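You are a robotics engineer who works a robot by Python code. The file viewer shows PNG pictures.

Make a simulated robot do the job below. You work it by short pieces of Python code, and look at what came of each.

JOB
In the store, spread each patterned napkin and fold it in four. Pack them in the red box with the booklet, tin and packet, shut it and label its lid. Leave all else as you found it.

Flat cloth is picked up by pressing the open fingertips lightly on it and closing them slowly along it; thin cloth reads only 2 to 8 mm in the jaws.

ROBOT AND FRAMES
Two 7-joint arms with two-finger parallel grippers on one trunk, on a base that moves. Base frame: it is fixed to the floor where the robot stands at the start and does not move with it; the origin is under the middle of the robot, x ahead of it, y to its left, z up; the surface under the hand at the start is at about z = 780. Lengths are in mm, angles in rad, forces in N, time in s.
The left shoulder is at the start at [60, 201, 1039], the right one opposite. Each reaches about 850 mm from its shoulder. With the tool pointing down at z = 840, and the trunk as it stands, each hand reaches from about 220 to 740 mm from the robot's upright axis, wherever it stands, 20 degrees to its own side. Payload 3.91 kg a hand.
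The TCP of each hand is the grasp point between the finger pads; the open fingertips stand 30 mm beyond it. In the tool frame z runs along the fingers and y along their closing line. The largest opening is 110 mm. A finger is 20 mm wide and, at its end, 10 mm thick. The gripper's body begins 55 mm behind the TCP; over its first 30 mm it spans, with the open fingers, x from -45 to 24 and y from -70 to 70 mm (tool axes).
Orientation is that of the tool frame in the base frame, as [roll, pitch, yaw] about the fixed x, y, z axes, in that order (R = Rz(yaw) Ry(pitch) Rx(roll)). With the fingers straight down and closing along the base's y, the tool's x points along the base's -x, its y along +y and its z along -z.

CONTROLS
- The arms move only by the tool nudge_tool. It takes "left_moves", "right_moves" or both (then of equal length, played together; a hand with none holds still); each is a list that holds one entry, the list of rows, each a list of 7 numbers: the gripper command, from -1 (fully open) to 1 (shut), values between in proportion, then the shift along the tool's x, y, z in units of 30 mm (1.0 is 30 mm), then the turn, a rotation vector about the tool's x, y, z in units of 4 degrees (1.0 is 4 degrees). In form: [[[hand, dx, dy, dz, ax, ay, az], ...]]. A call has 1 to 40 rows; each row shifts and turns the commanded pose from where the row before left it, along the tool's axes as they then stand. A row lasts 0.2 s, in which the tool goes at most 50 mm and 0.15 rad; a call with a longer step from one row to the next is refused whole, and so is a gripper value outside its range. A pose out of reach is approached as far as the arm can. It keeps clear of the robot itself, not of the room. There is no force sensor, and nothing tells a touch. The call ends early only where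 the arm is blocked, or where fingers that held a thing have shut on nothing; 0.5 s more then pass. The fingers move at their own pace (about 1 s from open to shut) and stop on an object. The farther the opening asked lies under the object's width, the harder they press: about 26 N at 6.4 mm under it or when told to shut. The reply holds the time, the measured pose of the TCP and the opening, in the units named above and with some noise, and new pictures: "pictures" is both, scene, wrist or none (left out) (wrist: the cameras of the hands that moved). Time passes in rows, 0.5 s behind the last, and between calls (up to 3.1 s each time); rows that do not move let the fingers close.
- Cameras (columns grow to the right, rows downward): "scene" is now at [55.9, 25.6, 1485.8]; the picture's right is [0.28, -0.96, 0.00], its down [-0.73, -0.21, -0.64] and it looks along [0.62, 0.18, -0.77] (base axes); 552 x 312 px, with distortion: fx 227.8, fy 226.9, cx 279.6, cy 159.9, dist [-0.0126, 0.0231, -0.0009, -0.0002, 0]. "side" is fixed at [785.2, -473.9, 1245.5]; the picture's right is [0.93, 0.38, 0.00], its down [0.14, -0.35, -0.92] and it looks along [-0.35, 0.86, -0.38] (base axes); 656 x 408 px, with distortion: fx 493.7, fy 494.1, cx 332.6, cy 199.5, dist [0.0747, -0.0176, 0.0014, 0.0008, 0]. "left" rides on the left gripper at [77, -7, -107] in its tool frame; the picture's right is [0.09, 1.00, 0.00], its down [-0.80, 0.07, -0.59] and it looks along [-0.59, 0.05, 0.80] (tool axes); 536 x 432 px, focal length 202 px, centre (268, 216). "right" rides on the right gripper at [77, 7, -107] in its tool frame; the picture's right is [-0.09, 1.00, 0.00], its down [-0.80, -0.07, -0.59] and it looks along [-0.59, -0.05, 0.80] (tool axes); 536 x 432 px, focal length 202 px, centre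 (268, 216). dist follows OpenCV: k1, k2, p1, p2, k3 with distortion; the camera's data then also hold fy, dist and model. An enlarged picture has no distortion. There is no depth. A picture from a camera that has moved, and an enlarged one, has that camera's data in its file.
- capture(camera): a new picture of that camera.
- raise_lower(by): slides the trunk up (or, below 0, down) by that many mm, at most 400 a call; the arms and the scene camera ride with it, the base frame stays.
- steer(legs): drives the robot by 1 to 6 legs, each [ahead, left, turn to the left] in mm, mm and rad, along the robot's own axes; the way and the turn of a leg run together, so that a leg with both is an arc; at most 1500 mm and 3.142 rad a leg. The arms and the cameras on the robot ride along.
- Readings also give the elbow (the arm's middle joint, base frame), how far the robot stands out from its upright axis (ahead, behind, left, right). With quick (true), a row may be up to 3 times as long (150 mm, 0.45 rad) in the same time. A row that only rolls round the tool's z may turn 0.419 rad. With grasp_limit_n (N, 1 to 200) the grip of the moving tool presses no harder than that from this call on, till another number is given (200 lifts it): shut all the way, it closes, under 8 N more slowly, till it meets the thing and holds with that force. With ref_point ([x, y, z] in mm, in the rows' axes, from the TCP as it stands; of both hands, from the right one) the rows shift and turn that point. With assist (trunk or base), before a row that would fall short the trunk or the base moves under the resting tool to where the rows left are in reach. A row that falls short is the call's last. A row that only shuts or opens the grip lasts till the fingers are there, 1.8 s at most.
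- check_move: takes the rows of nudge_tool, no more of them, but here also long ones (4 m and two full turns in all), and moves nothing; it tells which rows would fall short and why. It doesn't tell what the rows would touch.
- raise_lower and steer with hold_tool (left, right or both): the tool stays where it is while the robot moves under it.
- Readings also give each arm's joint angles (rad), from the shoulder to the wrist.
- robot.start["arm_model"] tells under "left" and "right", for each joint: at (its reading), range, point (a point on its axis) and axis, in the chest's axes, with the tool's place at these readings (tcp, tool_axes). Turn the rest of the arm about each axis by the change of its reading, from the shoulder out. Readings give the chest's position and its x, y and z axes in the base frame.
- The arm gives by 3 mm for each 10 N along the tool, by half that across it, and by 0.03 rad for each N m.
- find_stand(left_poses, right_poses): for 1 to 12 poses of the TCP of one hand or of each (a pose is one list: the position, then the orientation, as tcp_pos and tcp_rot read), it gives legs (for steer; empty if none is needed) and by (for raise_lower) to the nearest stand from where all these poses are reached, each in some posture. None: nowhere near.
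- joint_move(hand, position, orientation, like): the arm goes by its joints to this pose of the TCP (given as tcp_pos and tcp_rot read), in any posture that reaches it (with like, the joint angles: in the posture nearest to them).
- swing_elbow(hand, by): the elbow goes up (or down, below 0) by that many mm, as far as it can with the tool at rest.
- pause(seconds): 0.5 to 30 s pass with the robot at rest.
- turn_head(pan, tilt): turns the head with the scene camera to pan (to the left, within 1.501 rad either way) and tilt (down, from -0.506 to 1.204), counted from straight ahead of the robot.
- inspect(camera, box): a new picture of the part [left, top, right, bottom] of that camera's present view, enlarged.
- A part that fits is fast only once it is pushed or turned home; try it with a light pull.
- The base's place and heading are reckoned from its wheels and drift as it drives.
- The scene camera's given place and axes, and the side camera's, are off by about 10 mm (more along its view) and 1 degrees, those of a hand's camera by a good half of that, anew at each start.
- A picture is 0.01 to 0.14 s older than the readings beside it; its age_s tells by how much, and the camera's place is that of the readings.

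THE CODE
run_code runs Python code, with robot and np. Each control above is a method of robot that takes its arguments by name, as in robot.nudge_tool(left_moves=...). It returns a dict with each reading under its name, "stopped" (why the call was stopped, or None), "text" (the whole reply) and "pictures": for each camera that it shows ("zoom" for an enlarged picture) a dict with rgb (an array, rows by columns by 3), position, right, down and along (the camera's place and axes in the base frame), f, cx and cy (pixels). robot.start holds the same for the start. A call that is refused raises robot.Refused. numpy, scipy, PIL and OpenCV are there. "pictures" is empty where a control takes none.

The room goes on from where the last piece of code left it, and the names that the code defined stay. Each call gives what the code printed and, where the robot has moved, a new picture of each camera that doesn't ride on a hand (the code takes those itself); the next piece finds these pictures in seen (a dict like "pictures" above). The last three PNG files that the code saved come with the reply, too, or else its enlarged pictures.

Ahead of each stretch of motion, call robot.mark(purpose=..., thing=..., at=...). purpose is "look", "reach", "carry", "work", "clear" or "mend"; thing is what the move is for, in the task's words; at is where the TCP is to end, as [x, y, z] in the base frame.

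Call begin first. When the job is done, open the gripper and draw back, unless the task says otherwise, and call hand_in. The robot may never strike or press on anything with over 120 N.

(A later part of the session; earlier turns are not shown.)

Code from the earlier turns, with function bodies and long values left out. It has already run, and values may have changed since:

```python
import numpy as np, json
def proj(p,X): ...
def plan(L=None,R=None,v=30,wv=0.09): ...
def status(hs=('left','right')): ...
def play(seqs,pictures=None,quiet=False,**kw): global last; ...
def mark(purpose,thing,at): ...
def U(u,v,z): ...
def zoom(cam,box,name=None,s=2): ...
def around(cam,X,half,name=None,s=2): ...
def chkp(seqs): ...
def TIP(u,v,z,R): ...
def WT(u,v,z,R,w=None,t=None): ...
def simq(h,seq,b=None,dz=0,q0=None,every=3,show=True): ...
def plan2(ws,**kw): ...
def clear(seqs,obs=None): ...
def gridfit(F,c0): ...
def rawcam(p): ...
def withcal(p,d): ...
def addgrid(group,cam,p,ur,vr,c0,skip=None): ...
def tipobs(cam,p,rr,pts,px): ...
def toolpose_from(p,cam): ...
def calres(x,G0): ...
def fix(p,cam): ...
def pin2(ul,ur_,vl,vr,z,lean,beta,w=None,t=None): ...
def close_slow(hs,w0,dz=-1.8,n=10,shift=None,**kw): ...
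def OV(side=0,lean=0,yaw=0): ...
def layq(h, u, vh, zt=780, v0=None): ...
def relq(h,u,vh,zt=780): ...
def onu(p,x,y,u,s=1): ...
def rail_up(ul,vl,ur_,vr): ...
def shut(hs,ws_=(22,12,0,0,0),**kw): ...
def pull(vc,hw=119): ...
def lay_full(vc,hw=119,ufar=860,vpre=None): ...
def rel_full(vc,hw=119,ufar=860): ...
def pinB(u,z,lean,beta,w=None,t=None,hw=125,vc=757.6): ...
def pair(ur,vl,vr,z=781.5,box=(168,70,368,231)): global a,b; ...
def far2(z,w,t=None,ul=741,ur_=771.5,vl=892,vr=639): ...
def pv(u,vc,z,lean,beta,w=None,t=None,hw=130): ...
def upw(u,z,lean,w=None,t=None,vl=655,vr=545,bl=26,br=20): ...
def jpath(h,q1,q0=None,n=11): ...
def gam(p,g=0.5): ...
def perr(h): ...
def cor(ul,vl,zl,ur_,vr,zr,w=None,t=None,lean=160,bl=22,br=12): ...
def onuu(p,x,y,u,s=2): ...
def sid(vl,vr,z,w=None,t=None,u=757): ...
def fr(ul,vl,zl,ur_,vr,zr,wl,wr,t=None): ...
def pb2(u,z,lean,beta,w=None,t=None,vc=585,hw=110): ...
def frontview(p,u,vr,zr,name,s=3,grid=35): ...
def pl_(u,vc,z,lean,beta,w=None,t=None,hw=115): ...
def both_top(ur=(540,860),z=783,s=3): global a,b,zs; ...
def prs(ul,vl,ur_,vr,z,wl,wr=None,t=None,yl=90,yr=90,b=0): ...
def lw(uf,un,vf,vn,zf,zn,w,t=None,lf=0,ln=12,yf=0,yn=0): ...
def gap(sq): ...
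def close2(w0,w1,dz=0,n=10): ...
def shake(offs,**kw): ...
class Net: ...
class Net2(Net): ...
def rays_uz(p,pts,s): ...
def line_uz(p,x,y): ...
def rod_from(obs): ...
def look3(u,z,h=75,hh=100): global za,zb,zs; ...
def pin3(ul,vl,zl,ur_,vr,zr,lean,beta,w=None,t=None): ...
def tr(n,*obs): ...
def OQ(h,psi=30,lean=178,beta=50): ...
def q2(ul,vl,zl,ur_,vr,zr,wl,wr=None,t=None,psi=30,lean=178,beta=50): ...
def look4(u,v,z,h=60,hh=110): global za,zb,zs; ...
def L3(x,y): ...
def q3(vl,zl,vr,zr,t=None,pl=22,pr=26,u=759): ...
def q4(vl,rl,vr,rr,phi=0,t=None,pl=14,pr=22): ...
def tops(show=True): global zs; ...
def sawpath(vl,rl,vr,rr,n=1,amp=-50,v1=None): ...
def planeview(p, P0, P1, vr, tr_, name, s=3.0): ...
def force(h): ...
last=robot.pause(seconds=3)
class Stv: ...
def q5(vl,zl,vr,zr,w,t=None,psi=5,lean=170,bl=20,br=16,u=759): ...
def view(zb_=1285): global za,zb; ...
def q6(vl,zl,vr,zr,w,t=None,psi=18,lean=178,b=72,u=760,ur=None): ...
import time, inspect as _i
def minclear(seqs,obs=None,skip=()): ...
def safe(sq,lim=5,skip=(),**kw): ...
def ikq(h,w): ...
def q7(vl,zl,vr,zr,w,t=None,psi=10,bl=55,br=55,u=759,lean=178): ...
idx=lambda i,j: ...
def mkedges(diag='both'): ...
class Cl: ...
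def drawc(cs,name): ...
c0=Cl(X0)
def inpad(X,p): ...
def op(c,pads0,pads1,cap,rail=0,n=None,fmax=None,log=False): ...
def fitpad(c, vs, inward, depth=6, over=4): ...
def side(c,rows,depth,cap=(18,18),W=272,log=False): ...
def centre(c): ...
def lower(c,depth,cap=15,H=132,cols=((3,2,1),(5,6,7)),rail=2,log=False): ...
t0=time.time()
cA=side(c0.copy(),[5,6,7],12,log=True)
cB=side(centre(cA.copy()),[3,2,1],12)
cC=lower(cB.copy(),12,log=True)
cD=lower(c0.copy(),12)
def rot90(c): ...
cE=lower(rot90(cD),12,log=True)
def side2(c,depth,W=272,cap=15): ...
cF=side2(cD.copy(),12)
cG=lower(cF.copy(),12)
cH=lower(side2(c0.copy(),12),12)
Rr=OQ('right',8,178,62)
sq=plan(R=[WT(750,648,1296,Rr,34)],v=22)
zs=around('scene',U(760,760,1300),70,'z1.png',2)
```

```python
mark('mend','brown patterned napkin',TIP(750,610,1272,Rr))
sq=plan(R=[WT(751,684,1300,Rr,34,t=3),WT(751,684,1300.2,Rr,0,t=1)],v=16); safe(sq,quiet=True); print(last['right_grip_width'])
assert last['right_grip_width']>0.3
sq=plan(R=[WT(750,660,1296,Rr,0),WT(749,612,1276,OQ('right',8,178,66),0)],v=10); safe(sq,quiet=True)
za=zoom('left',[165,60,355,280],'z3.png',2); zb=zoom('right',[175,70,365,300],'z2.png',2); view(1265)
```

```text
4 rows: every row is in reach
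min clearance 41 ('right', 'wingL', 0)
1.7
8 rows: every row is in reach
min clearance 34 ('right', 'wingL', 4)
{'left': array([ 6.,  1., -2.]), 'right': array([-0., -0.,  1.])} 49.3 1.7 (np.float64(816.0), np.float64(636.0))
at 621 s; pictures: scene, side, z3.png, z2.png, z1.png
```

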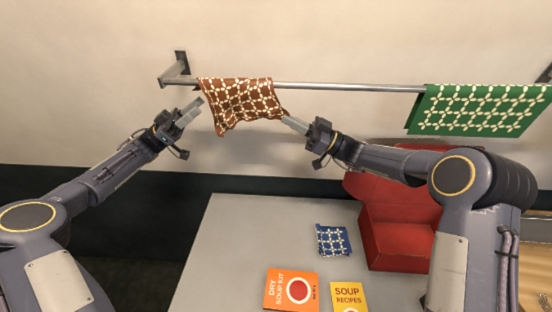

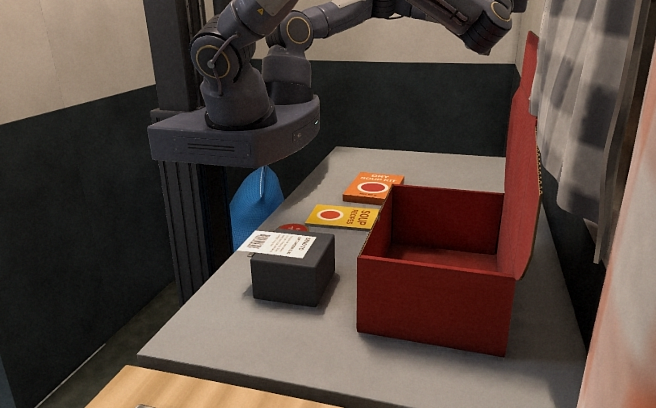

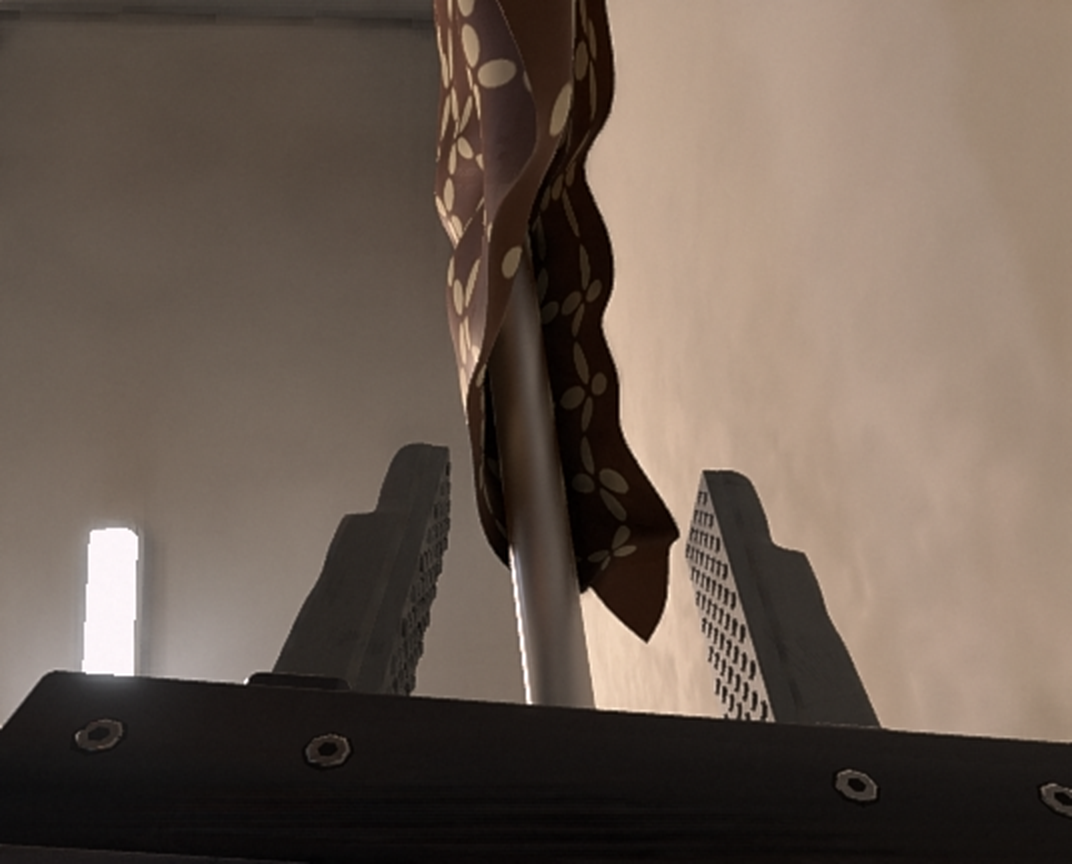

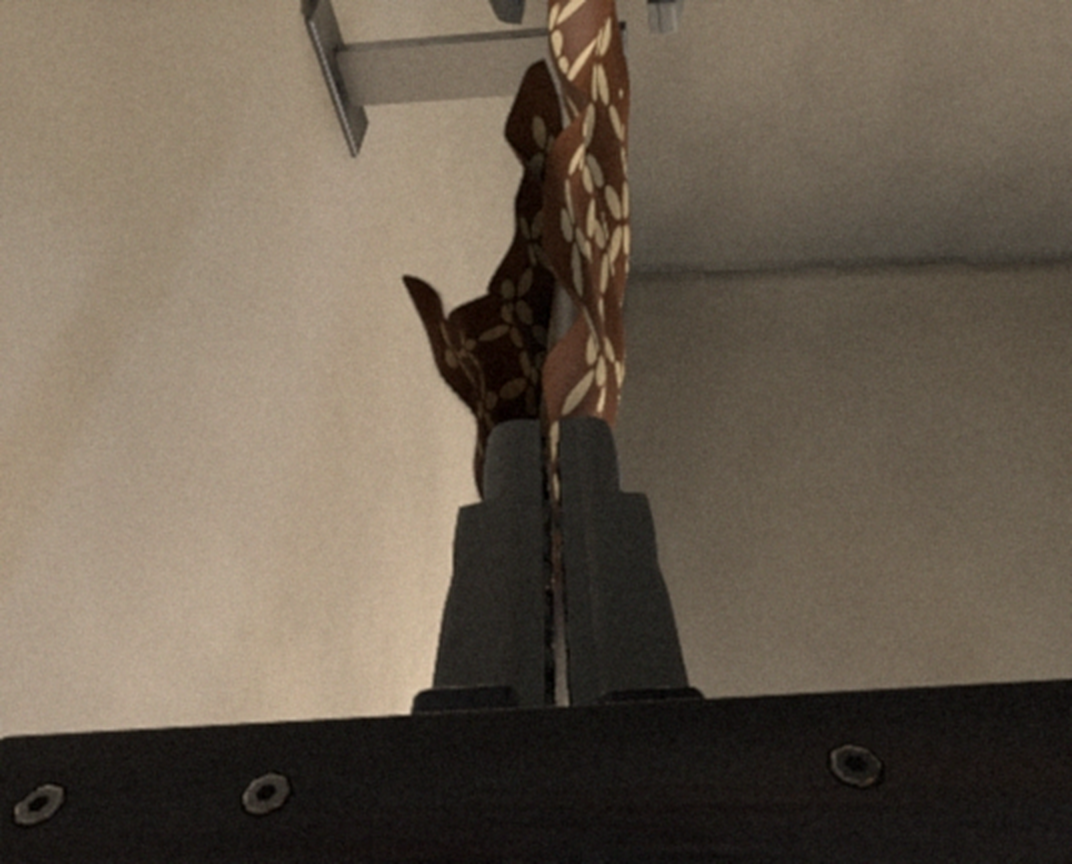

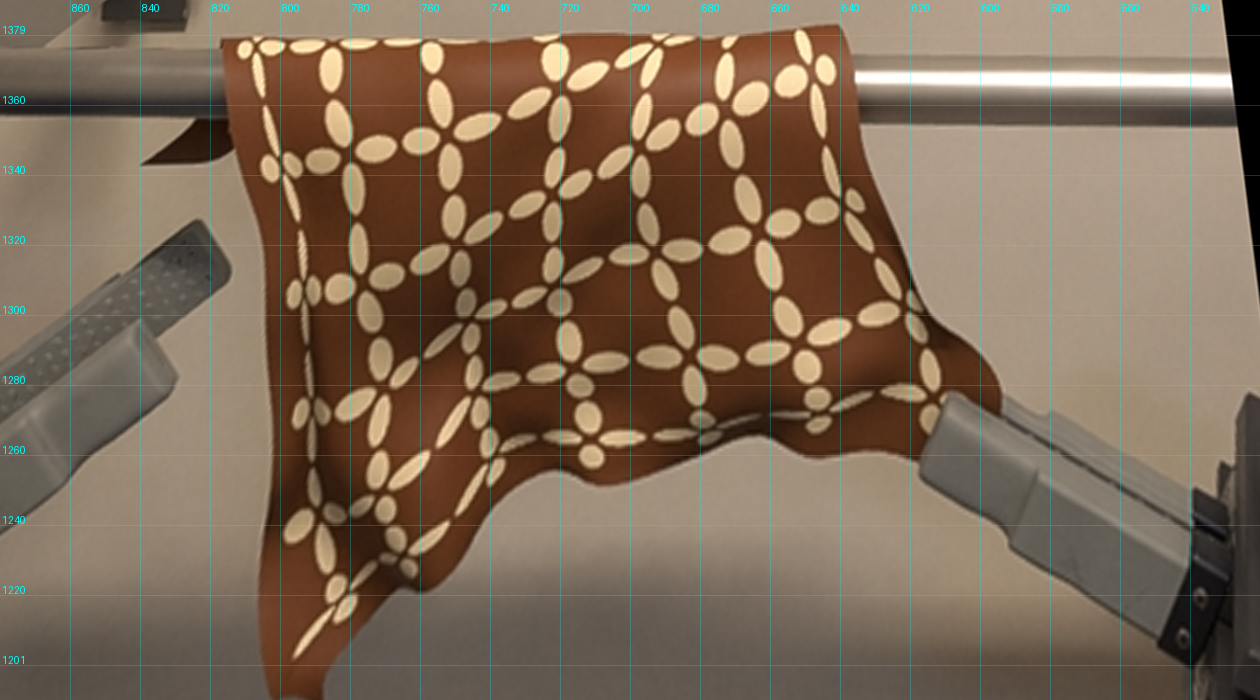

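```python
def pv(x,y,zb_=1265,vr=(520,880),t0=-30,s=3.5):
    # pixel of the last plane view -> pixel of zs (scale 2)
    P0=np.array([747,1360.]); d=np.array([758,zb_])-P0; d/=np.linalg.norm(d); q=P0+d*(t0+y/s)
    return (zs,)+tuple(proj(zs,U(q[0],vr[1]-x/s,q[1]))[0]*2)
tr('back L corner',pv(142,163),(za,647,640))
tr('back L c1',pv(228,158),(za,678,537))
```

```text
back L corner [ 779.3  854.1 1329.6] [0.5, 0.5]
back L c1 [ 789.4  831.3 1326. ] [0.7, 0.7]
at 621 s; pictures: none, as the robot has not moved
```

```python
Rl=OQ('left',8,178,45)
mark('mend','brown patterned napkin',TIP(775,800,1272,Rl))
sq=plan(L=[WT(778,845,1303,OQ('left',9,178,50),34,t=3),WT(783,842,1334,Rl,28,t=3)],v=16); clear(sq); safe(sq,quiet=True)
za=zoom('left',[195,120,345,290],'z3.png',2); view(1265)
```

```text
left clearance {'bracket': (32, 5)}
6 rows: every row is in reach
min clearance 32 ('left', 'bracket', 5)
{'left': array([ 8., -1., -3.]), 'right': array([-0., -1.,  2.])} 27.7 1.7 (np.float64(816.0), np.float64(636.0))
at 622 s; pictures: scene, side, z3.png, z1.png
```

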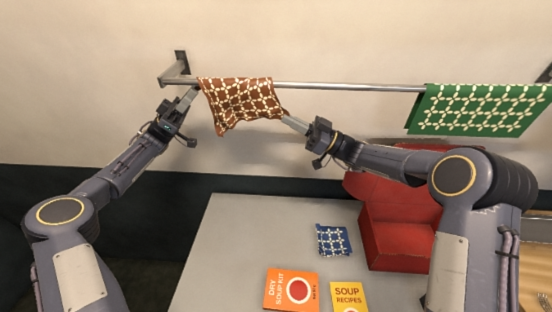

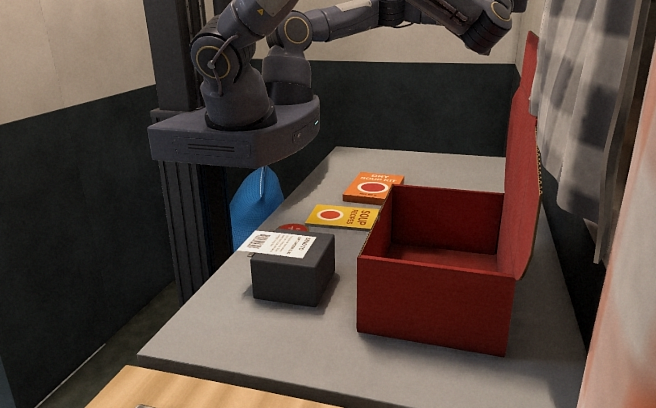

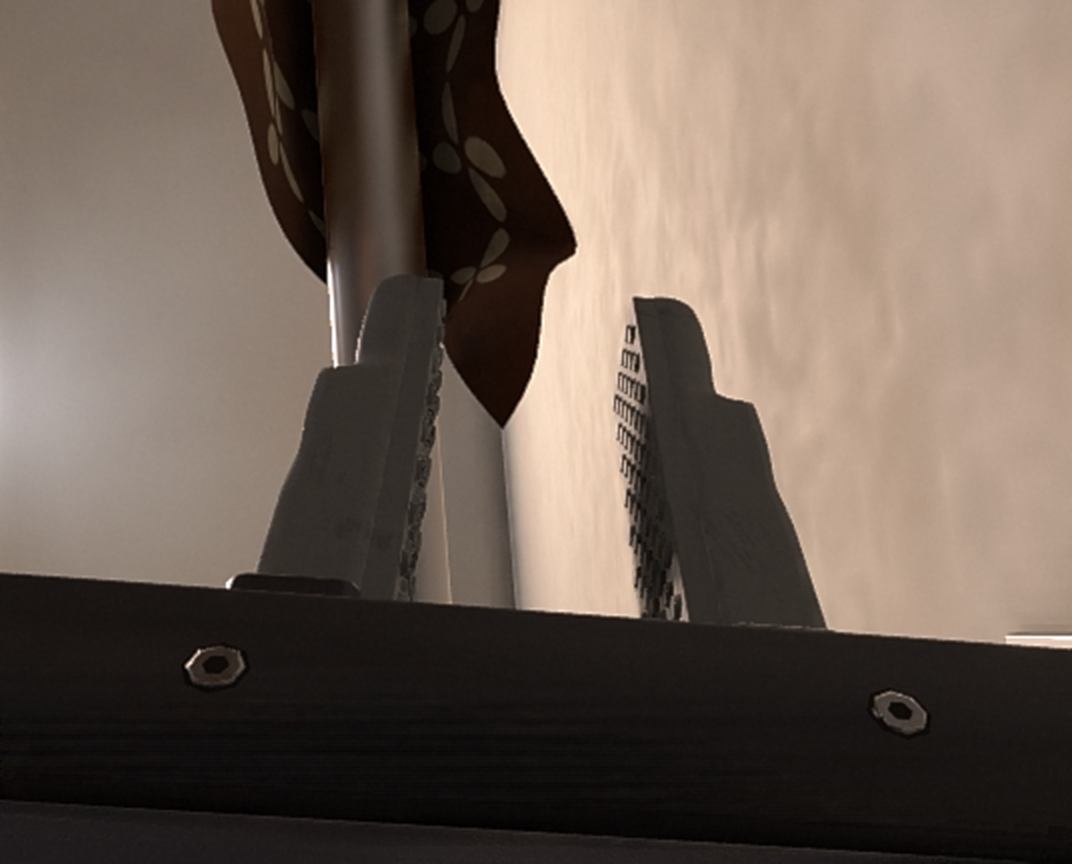

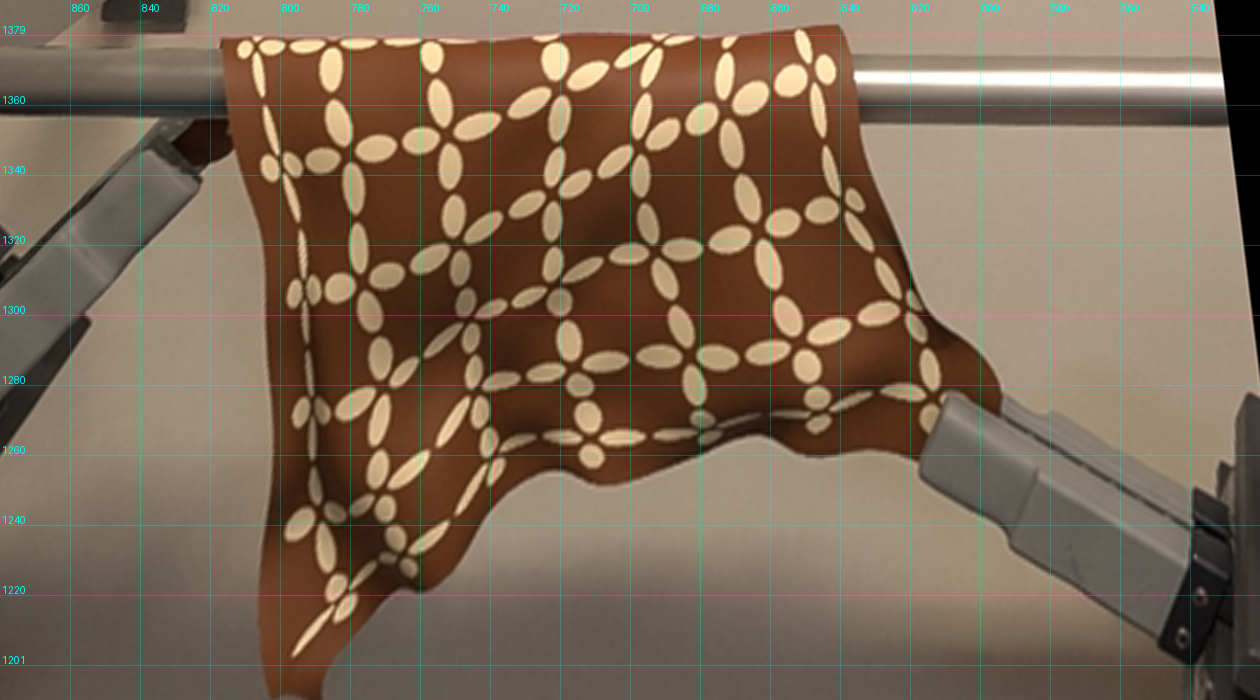

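```python
sq=plan(L=[WT(782,842,1334.2,Rl,0,t=1)]); play(sq,quiet=True); print(last['left_grip_width'])
assert last['left_grip_width']>0.3
sq=plan(L=[WT(778,829,1300,Rl,0),WT(774,806,1270,OQ('left',8,178,42),0)],R=[WT(749,618,1281,OQ('right',8,178,64),0),WT(748,624,1286,OQ('right',8,178,60),0)],v=9); safe(sq,quiet=True)
za=zoom('left',[165,60,355,280],'z3.png',2); zb=zoom('right',[175,70,365,300],'z2.png',2); view(1265)
```

```text
1.7
9 rows: every row is in reach
min clearance 26 ('right', 'wingL', 8)
{'left': array([ 8., -3., -3.]), 'right': array([ 3., -1.,  2.])} 1.7 1.7 (np.float64(805.0), np.float64(633.0))
at 626 s; pictures: scene, side, z3.png, z2.png, z1.png
```

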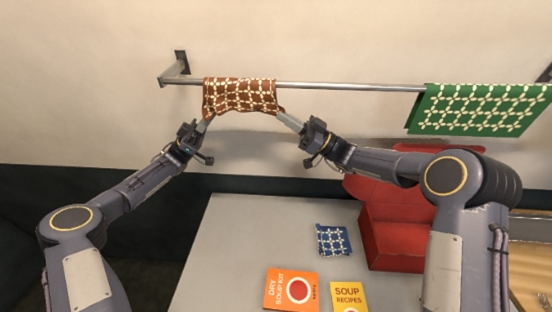

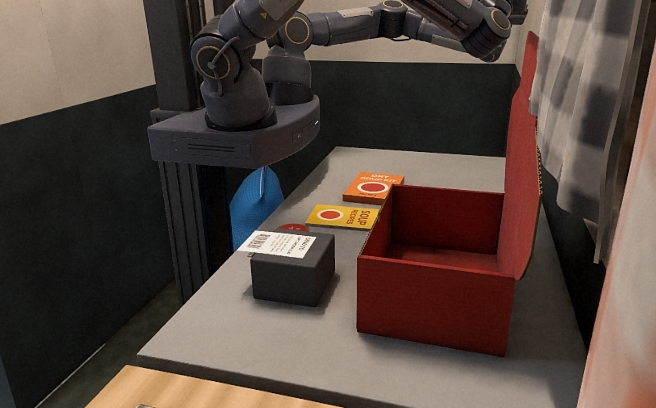

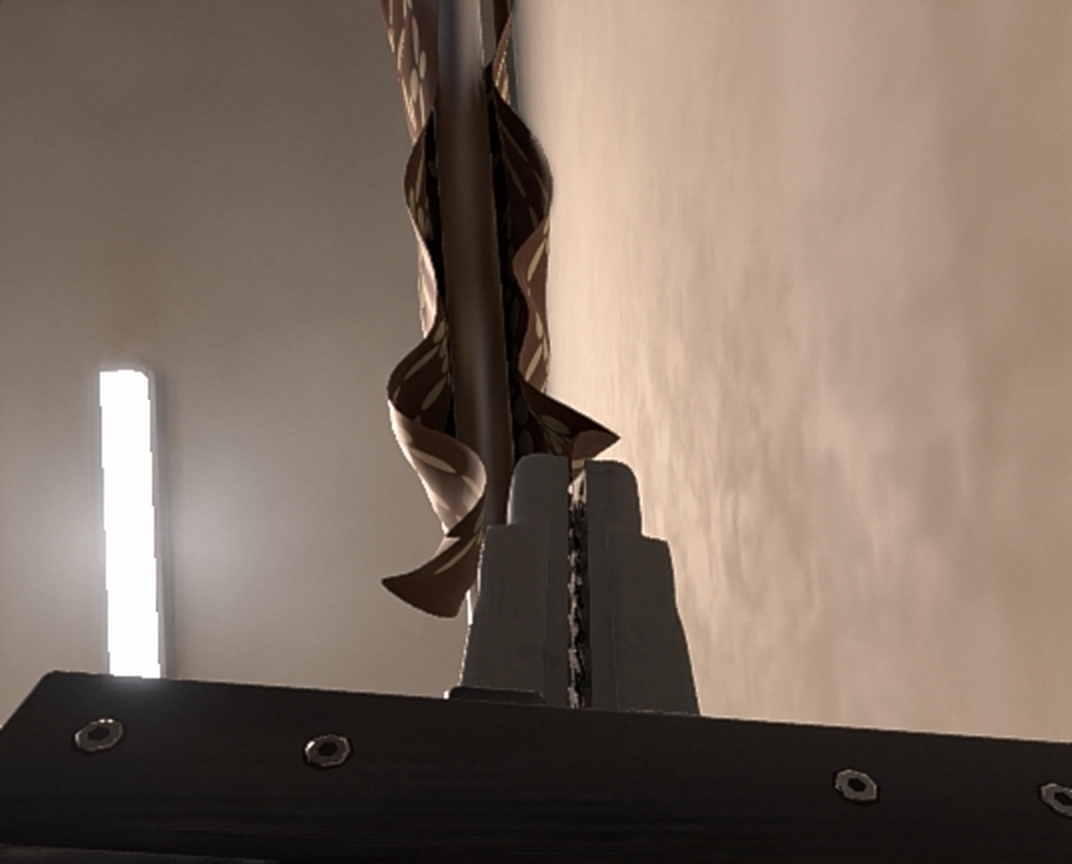

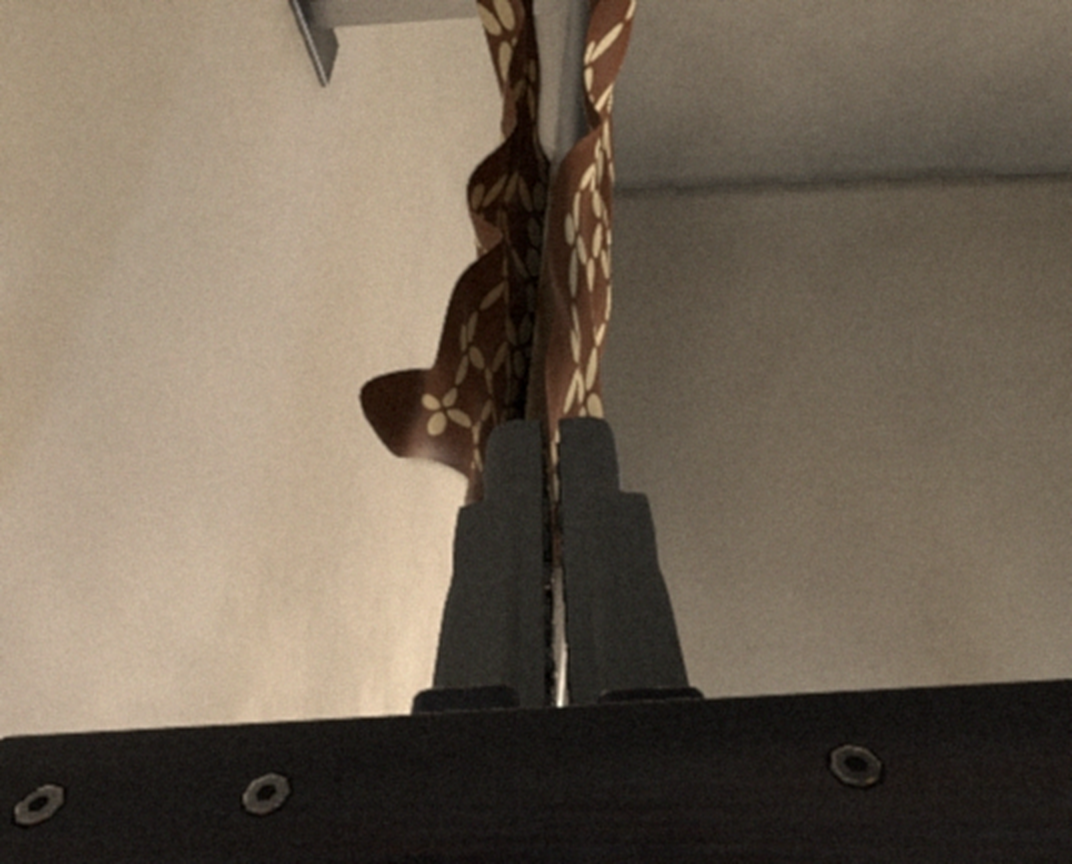

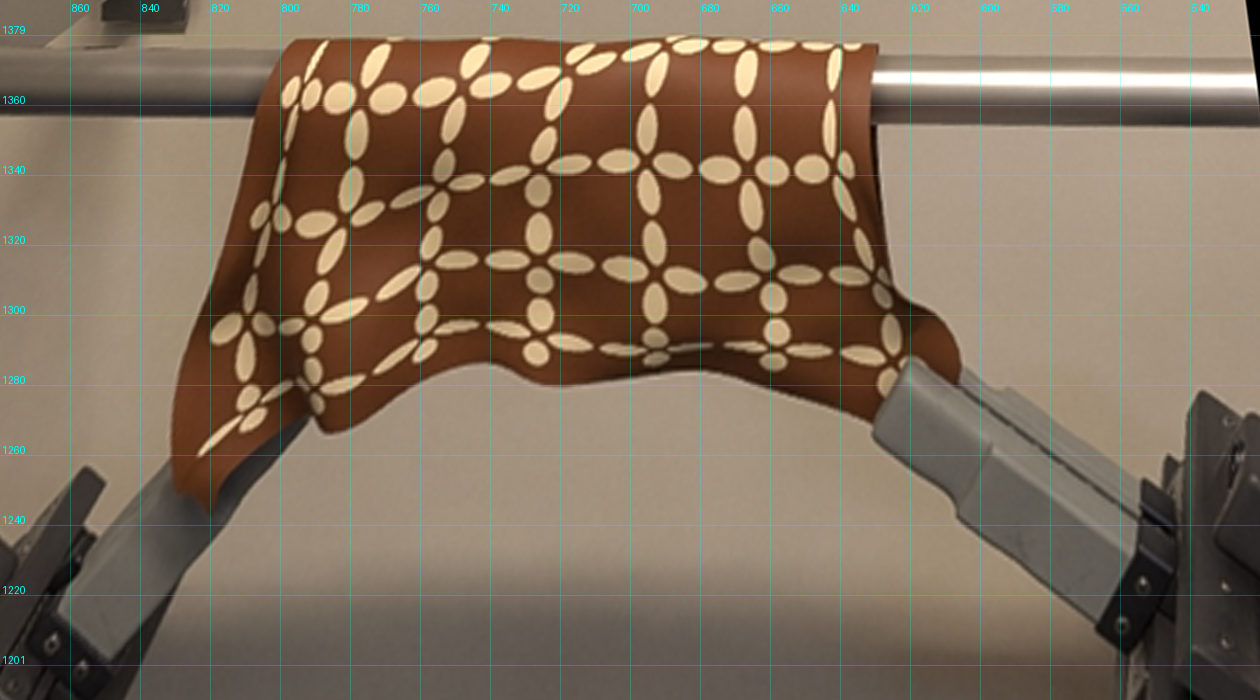

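```python
RL5=OQ('left',5,172,17)
mark('mend','brown patterned napkin',TIP(759,803,1341,RL5))
sq=plan(L=[WT(773,801,1259,OQ('left',8,178,42),0,t=2),WT(773,801,1259.2,OQ('left',8,178,42),26,t=2),WT(768,850,1250,OQ('left',7,176,34),50),WT(760,856,1305,OQ('left',5,173,21),64),WT(759,840,1338,RL5,64),WT(759,806,1340,RL5,60)],v=18)
clear(sq); simq('left',sq['left'],every=4); safe(sq,quiet=True)
za=zoom('left',[165,60,355,280],'z3.png',2); zb=zoom('right',[175,20,365,250],'z2.png',2); view(1265)
```

```text
left clearance {}
  left 0 [0.41, 1.08, 0.21, 0.98, -1.36, -1.85, 1.15] err 0 margin 0.15 elbow [ 475.  953. 1246.]
  left 4 [0.3, 1.09, -0.06, 0.98, -1.13, -1.99, 1.2] err 0 margin 0.02 elbow [ 488.  924. 1253.]
  left 8 [0.3, 1.06, -0.05, 1.09, -0.85, -2.07, 1.33] err 0 margin -0.06 elbow [ 483.  924. 1264.]
  left 12 [0.17, 0.95, -0.05, 1.23, -0.69, -2.02, 1.3] err 0 margin -0.02 elbow [ 473.  897. 1306.]
  left 13 [0.14, 0.96, -0.04, 1.25, -0.7, -2.02, 1.27] err 0 margin -0.01 elbow [ 475.  890. 1307.]
14 rows: every row is in reach
min clearance 70 ('left', 'bracket', 11)
{'left': array([ 7., -2., -3.]), 'right': array([ 0., -0.,  3.])} 59.6 1.7 (np.float64(802.0), np.float64(629.0))
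at 630 s; pictures: scene, side, z3.png, z2.png, z1.png
```

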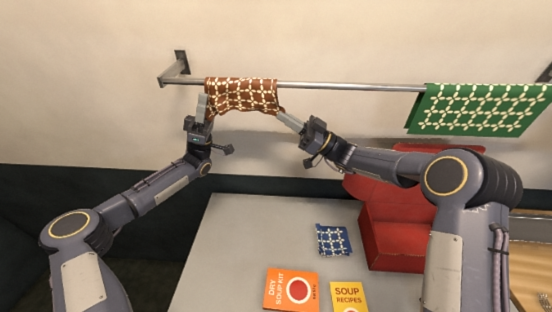

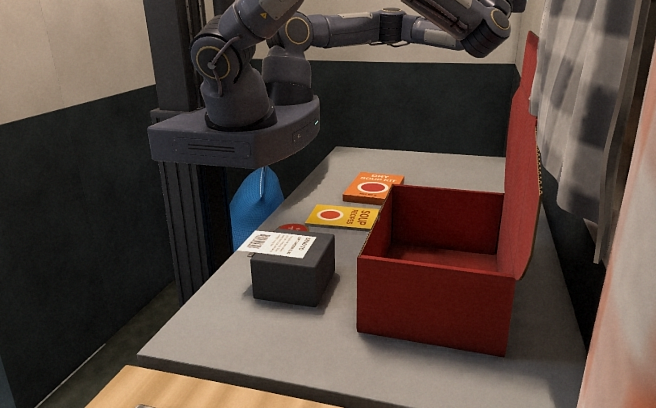

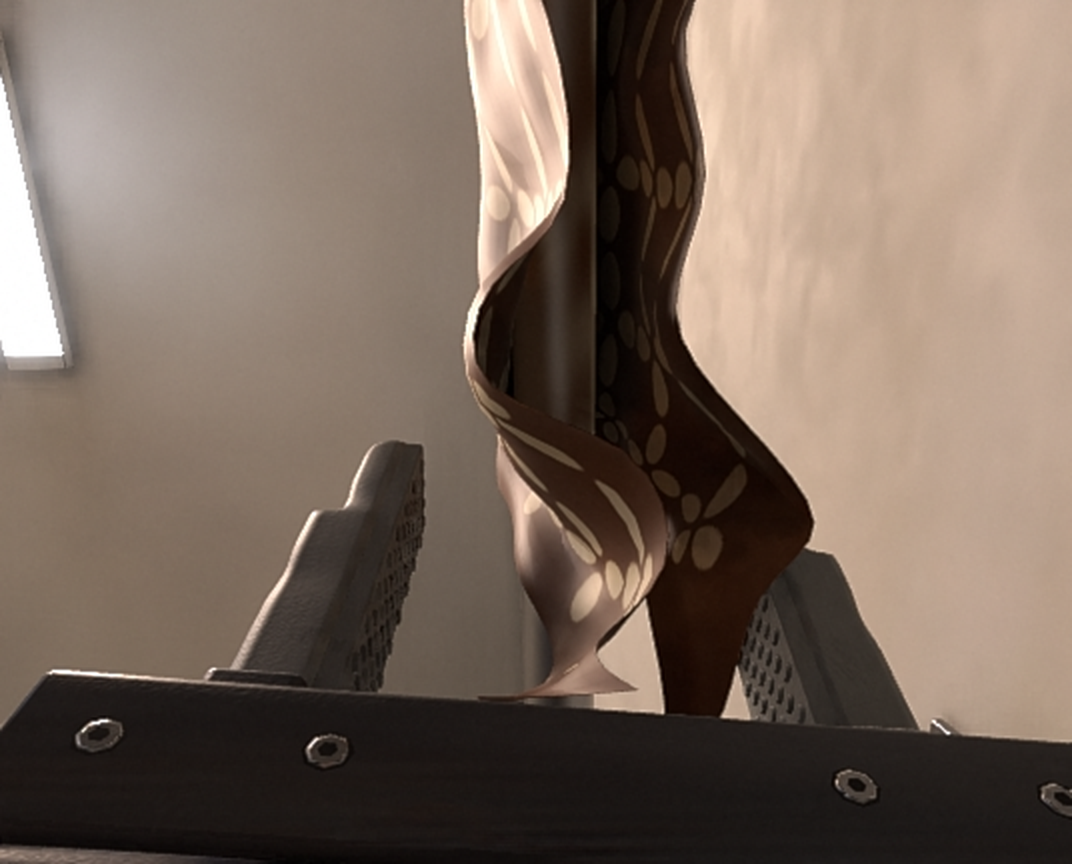

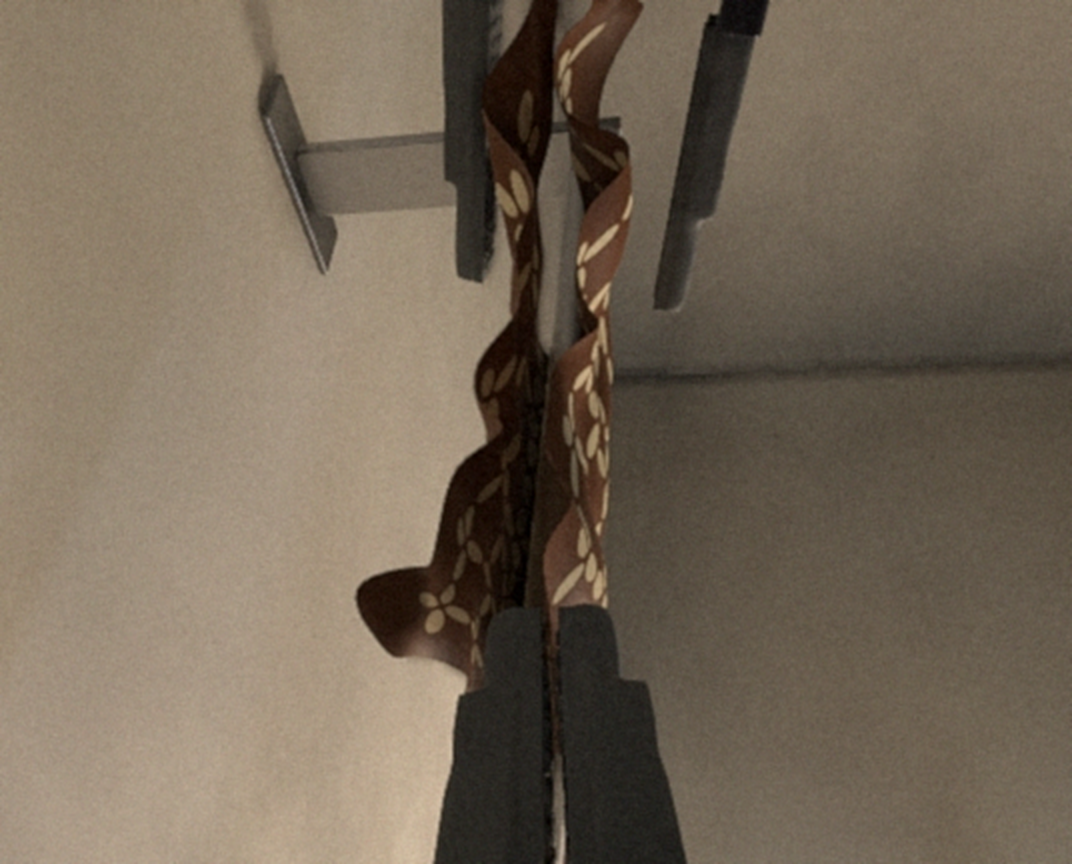

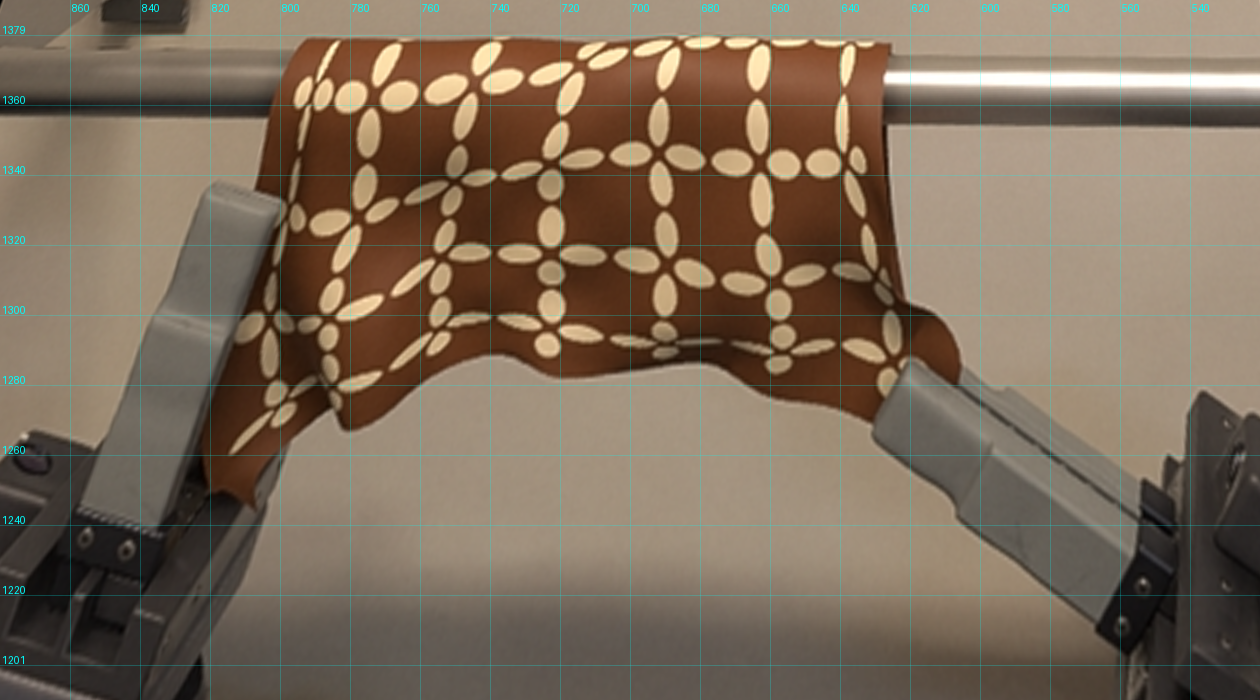

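```python
sq=plan(L=[WT(759,798,1341,RL5,30,t=3),WT(759,798,1341.2,RL5,0,t=1)]); safe(sq,quiet=True); print(last['left_grip_width'])
assert last['left_grip_width']>0.3
RR5=OQ('right',5,172,12)
mark('mend','brown patterned napkin',TIP(759,632,1341,RR5))
sq=plan(R=[WT(748,624,1286.2,OQ('right',8,178,60),28,t=2),WT(754,588,1272,OQ('right',8,176,42),52),WT(762,584,1315,OQ('right',5,172,20),70),WT(762,600,1339,RR5,70),WT(762,628,1340,RR5,66)],v=18)
clear(sq); simq('right',sq['right'],every=4); chkp(sq)
```

```text
4 rows: every row is in reach
min clearance 80 ('left', 'bracket', 0)
2.2
  right clearance {'wingL': (10, 4)}
  right 0 [-0.07, 0.93, 0.04, 1.29, 1.83, 1.48, -2.27] err 0 margin 0.53 elbow [ 468.  333. 1335.]
  right 4 [-0.05, 1.03, 0.03, 1.28, 1.99, 1.68, -2.32] err 0 margin 0.33 elbow [ 488.  336. 1305.]
  right 8 [-0.11, 1.14, 0.05, 1.2, 2.29, 1.85, -2.28] err 0 margin 0.16 elbow [ 504.  368. 1281.]
  right 12 [-0.27, 1.21, 0.07, 1.07, 2.58, 1.89, -2.26] err 0 margin 0.12 elbow [ 504.  421. 1277.]
  right 13 [-0.29, 1.24, 0.07, 1.04, 2.59, 1.87, -2.27] err 0 margin 0.14 elbow [ 505.  432. 1273.]
14 rows: every row is in reach
at 636 s; pictures: scene, side
```

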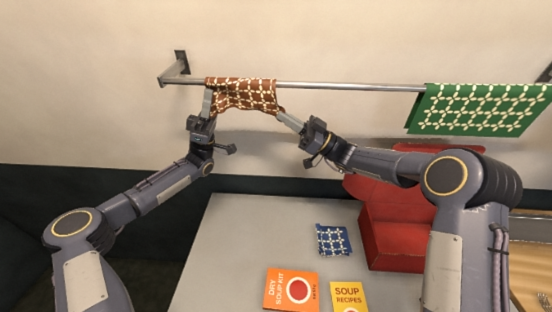

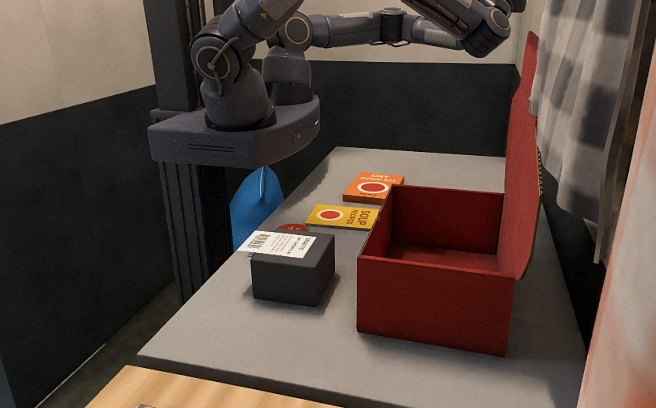

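```python
safe(sq,quiet=True)
za=zoom('left',[165,20,355,260],'z3.png',2); zb=zoom('right',[175,70,365,300],'z2.png',2); view(1265)
```

```text
14 rows: every row is in reach
min clearance 10 ('right', 'wingL', 4)
{'left': array([ 6.,  2., -0.]), 'right': array([0., 1., 0.])} 2.2 67.8 (np.float64(801.0), np.float64(631.0))
at 640 s; pictures: scene, side, z3.png, z2.png, z1.png
```

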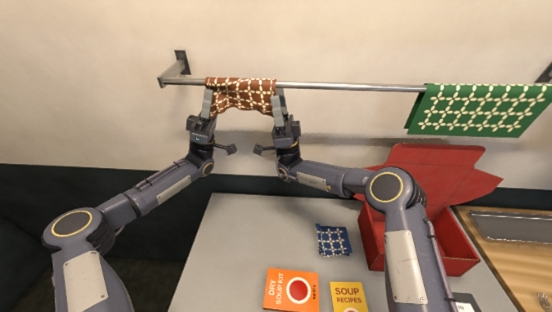

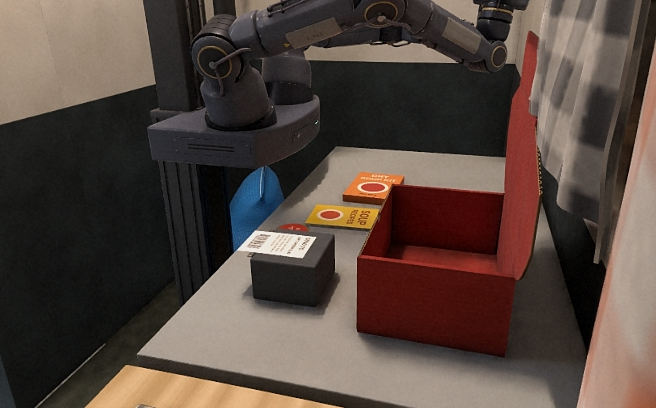

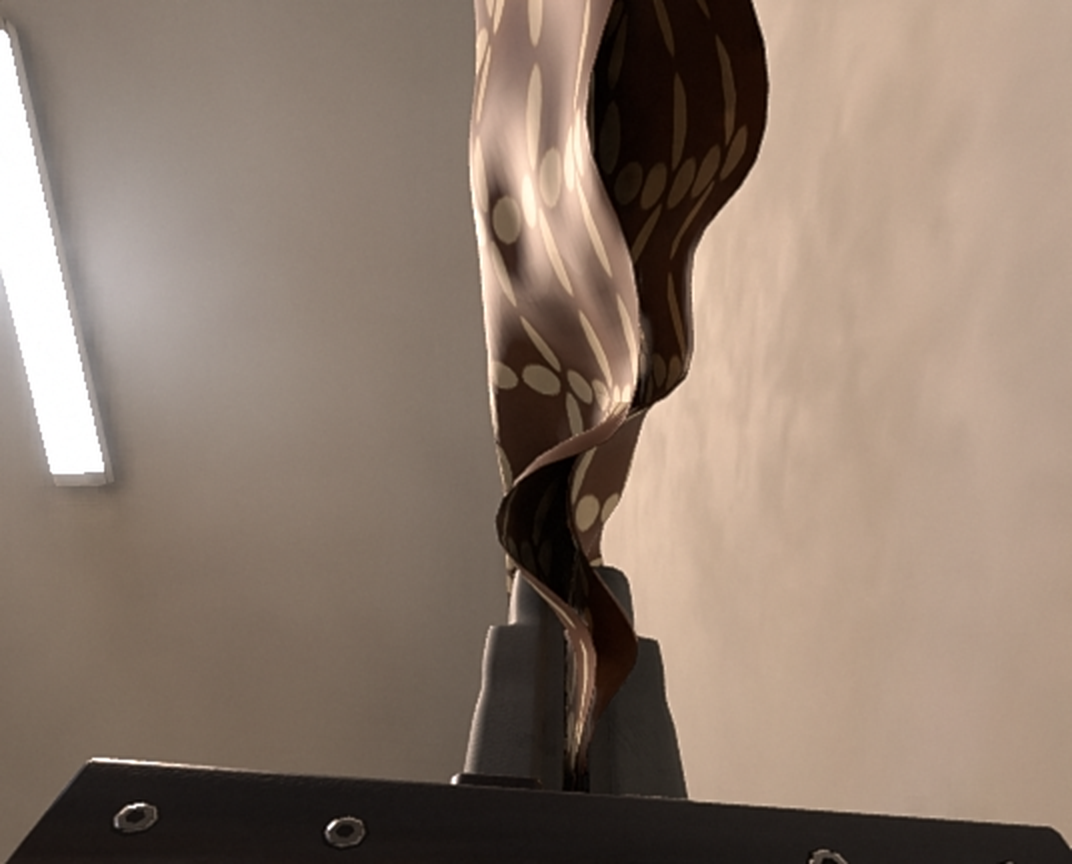

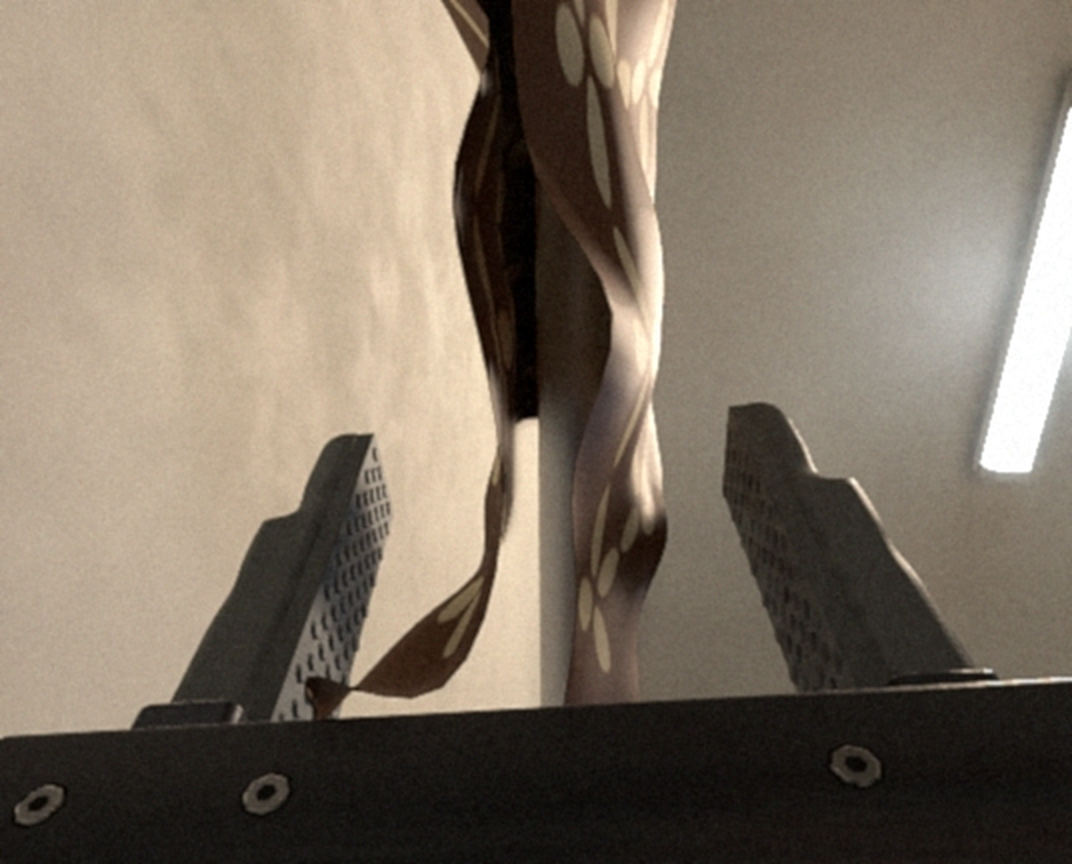

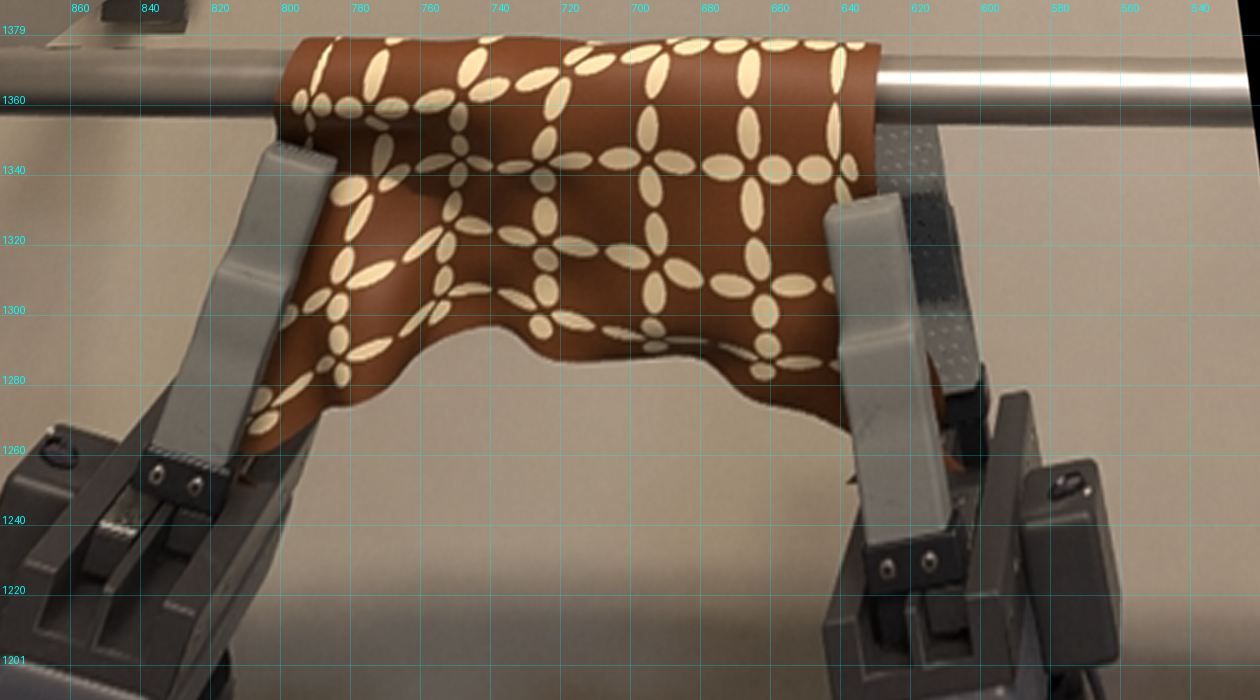

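```python
def q8(vl,vr,bl,br,t=None,z=1341,zr=None):
    return {'left':WT(759,vl,z,OQ('left',5,171,bl),0,t),'right':WT(759,vr,zr or z,OQ('right',5,171,br),0,t)}
sq=plan(R=[WT(759,638,1341,RR5,30,t=3),WT(759,638,1341.2,RR5,0,t=1)]); safe(sq,quiet=True); print(last['right_grip_width'])
assert last['right_grip_width']>0.3
mark('mend','brown patterned napkin',TIP(759,818,1340,RL5))
sq=plan2([q8(816,620,10,6,t=6,z=1340)]); safe(sq,quiet=True)
za=zoom('left',[165,20,355,260],'z3.png',2); view(1265); status()
```

```text
4 rows: every row is in reach
min clearance 86 ('right', 'rod', 3)
2.8
6 rows: every row is in reach
min clearance 82 ('left', 'rod', 0)
{'left': array([  6., -11.,   2.]), 'right': array([-2., 20.,  6.])} 2.2 2.8 (np.float64(811.0), np.float64(626.0))
left uvz [ 756.3  818.2 1312.9] err [ 2.3 -2.5  2.1] rot err 0.4 w 2.2 elbow [ 452. 1011. 1138.] q [0.696, 1.34, 1.229, 1.265, -1.606, -1.415, 0.962]
right uvz [ 753.3  620.4 1312.8] err [-0.8  3.1  2.3] rot err 0.7 w 2.8 elbow [ 522.  386. 1233.] q [-0.106, 1.306, 0.534, 1.058, 2.25, 1.777, -2.461]
at 648 s; pictures: scene, side, z3.png, z1.png
```

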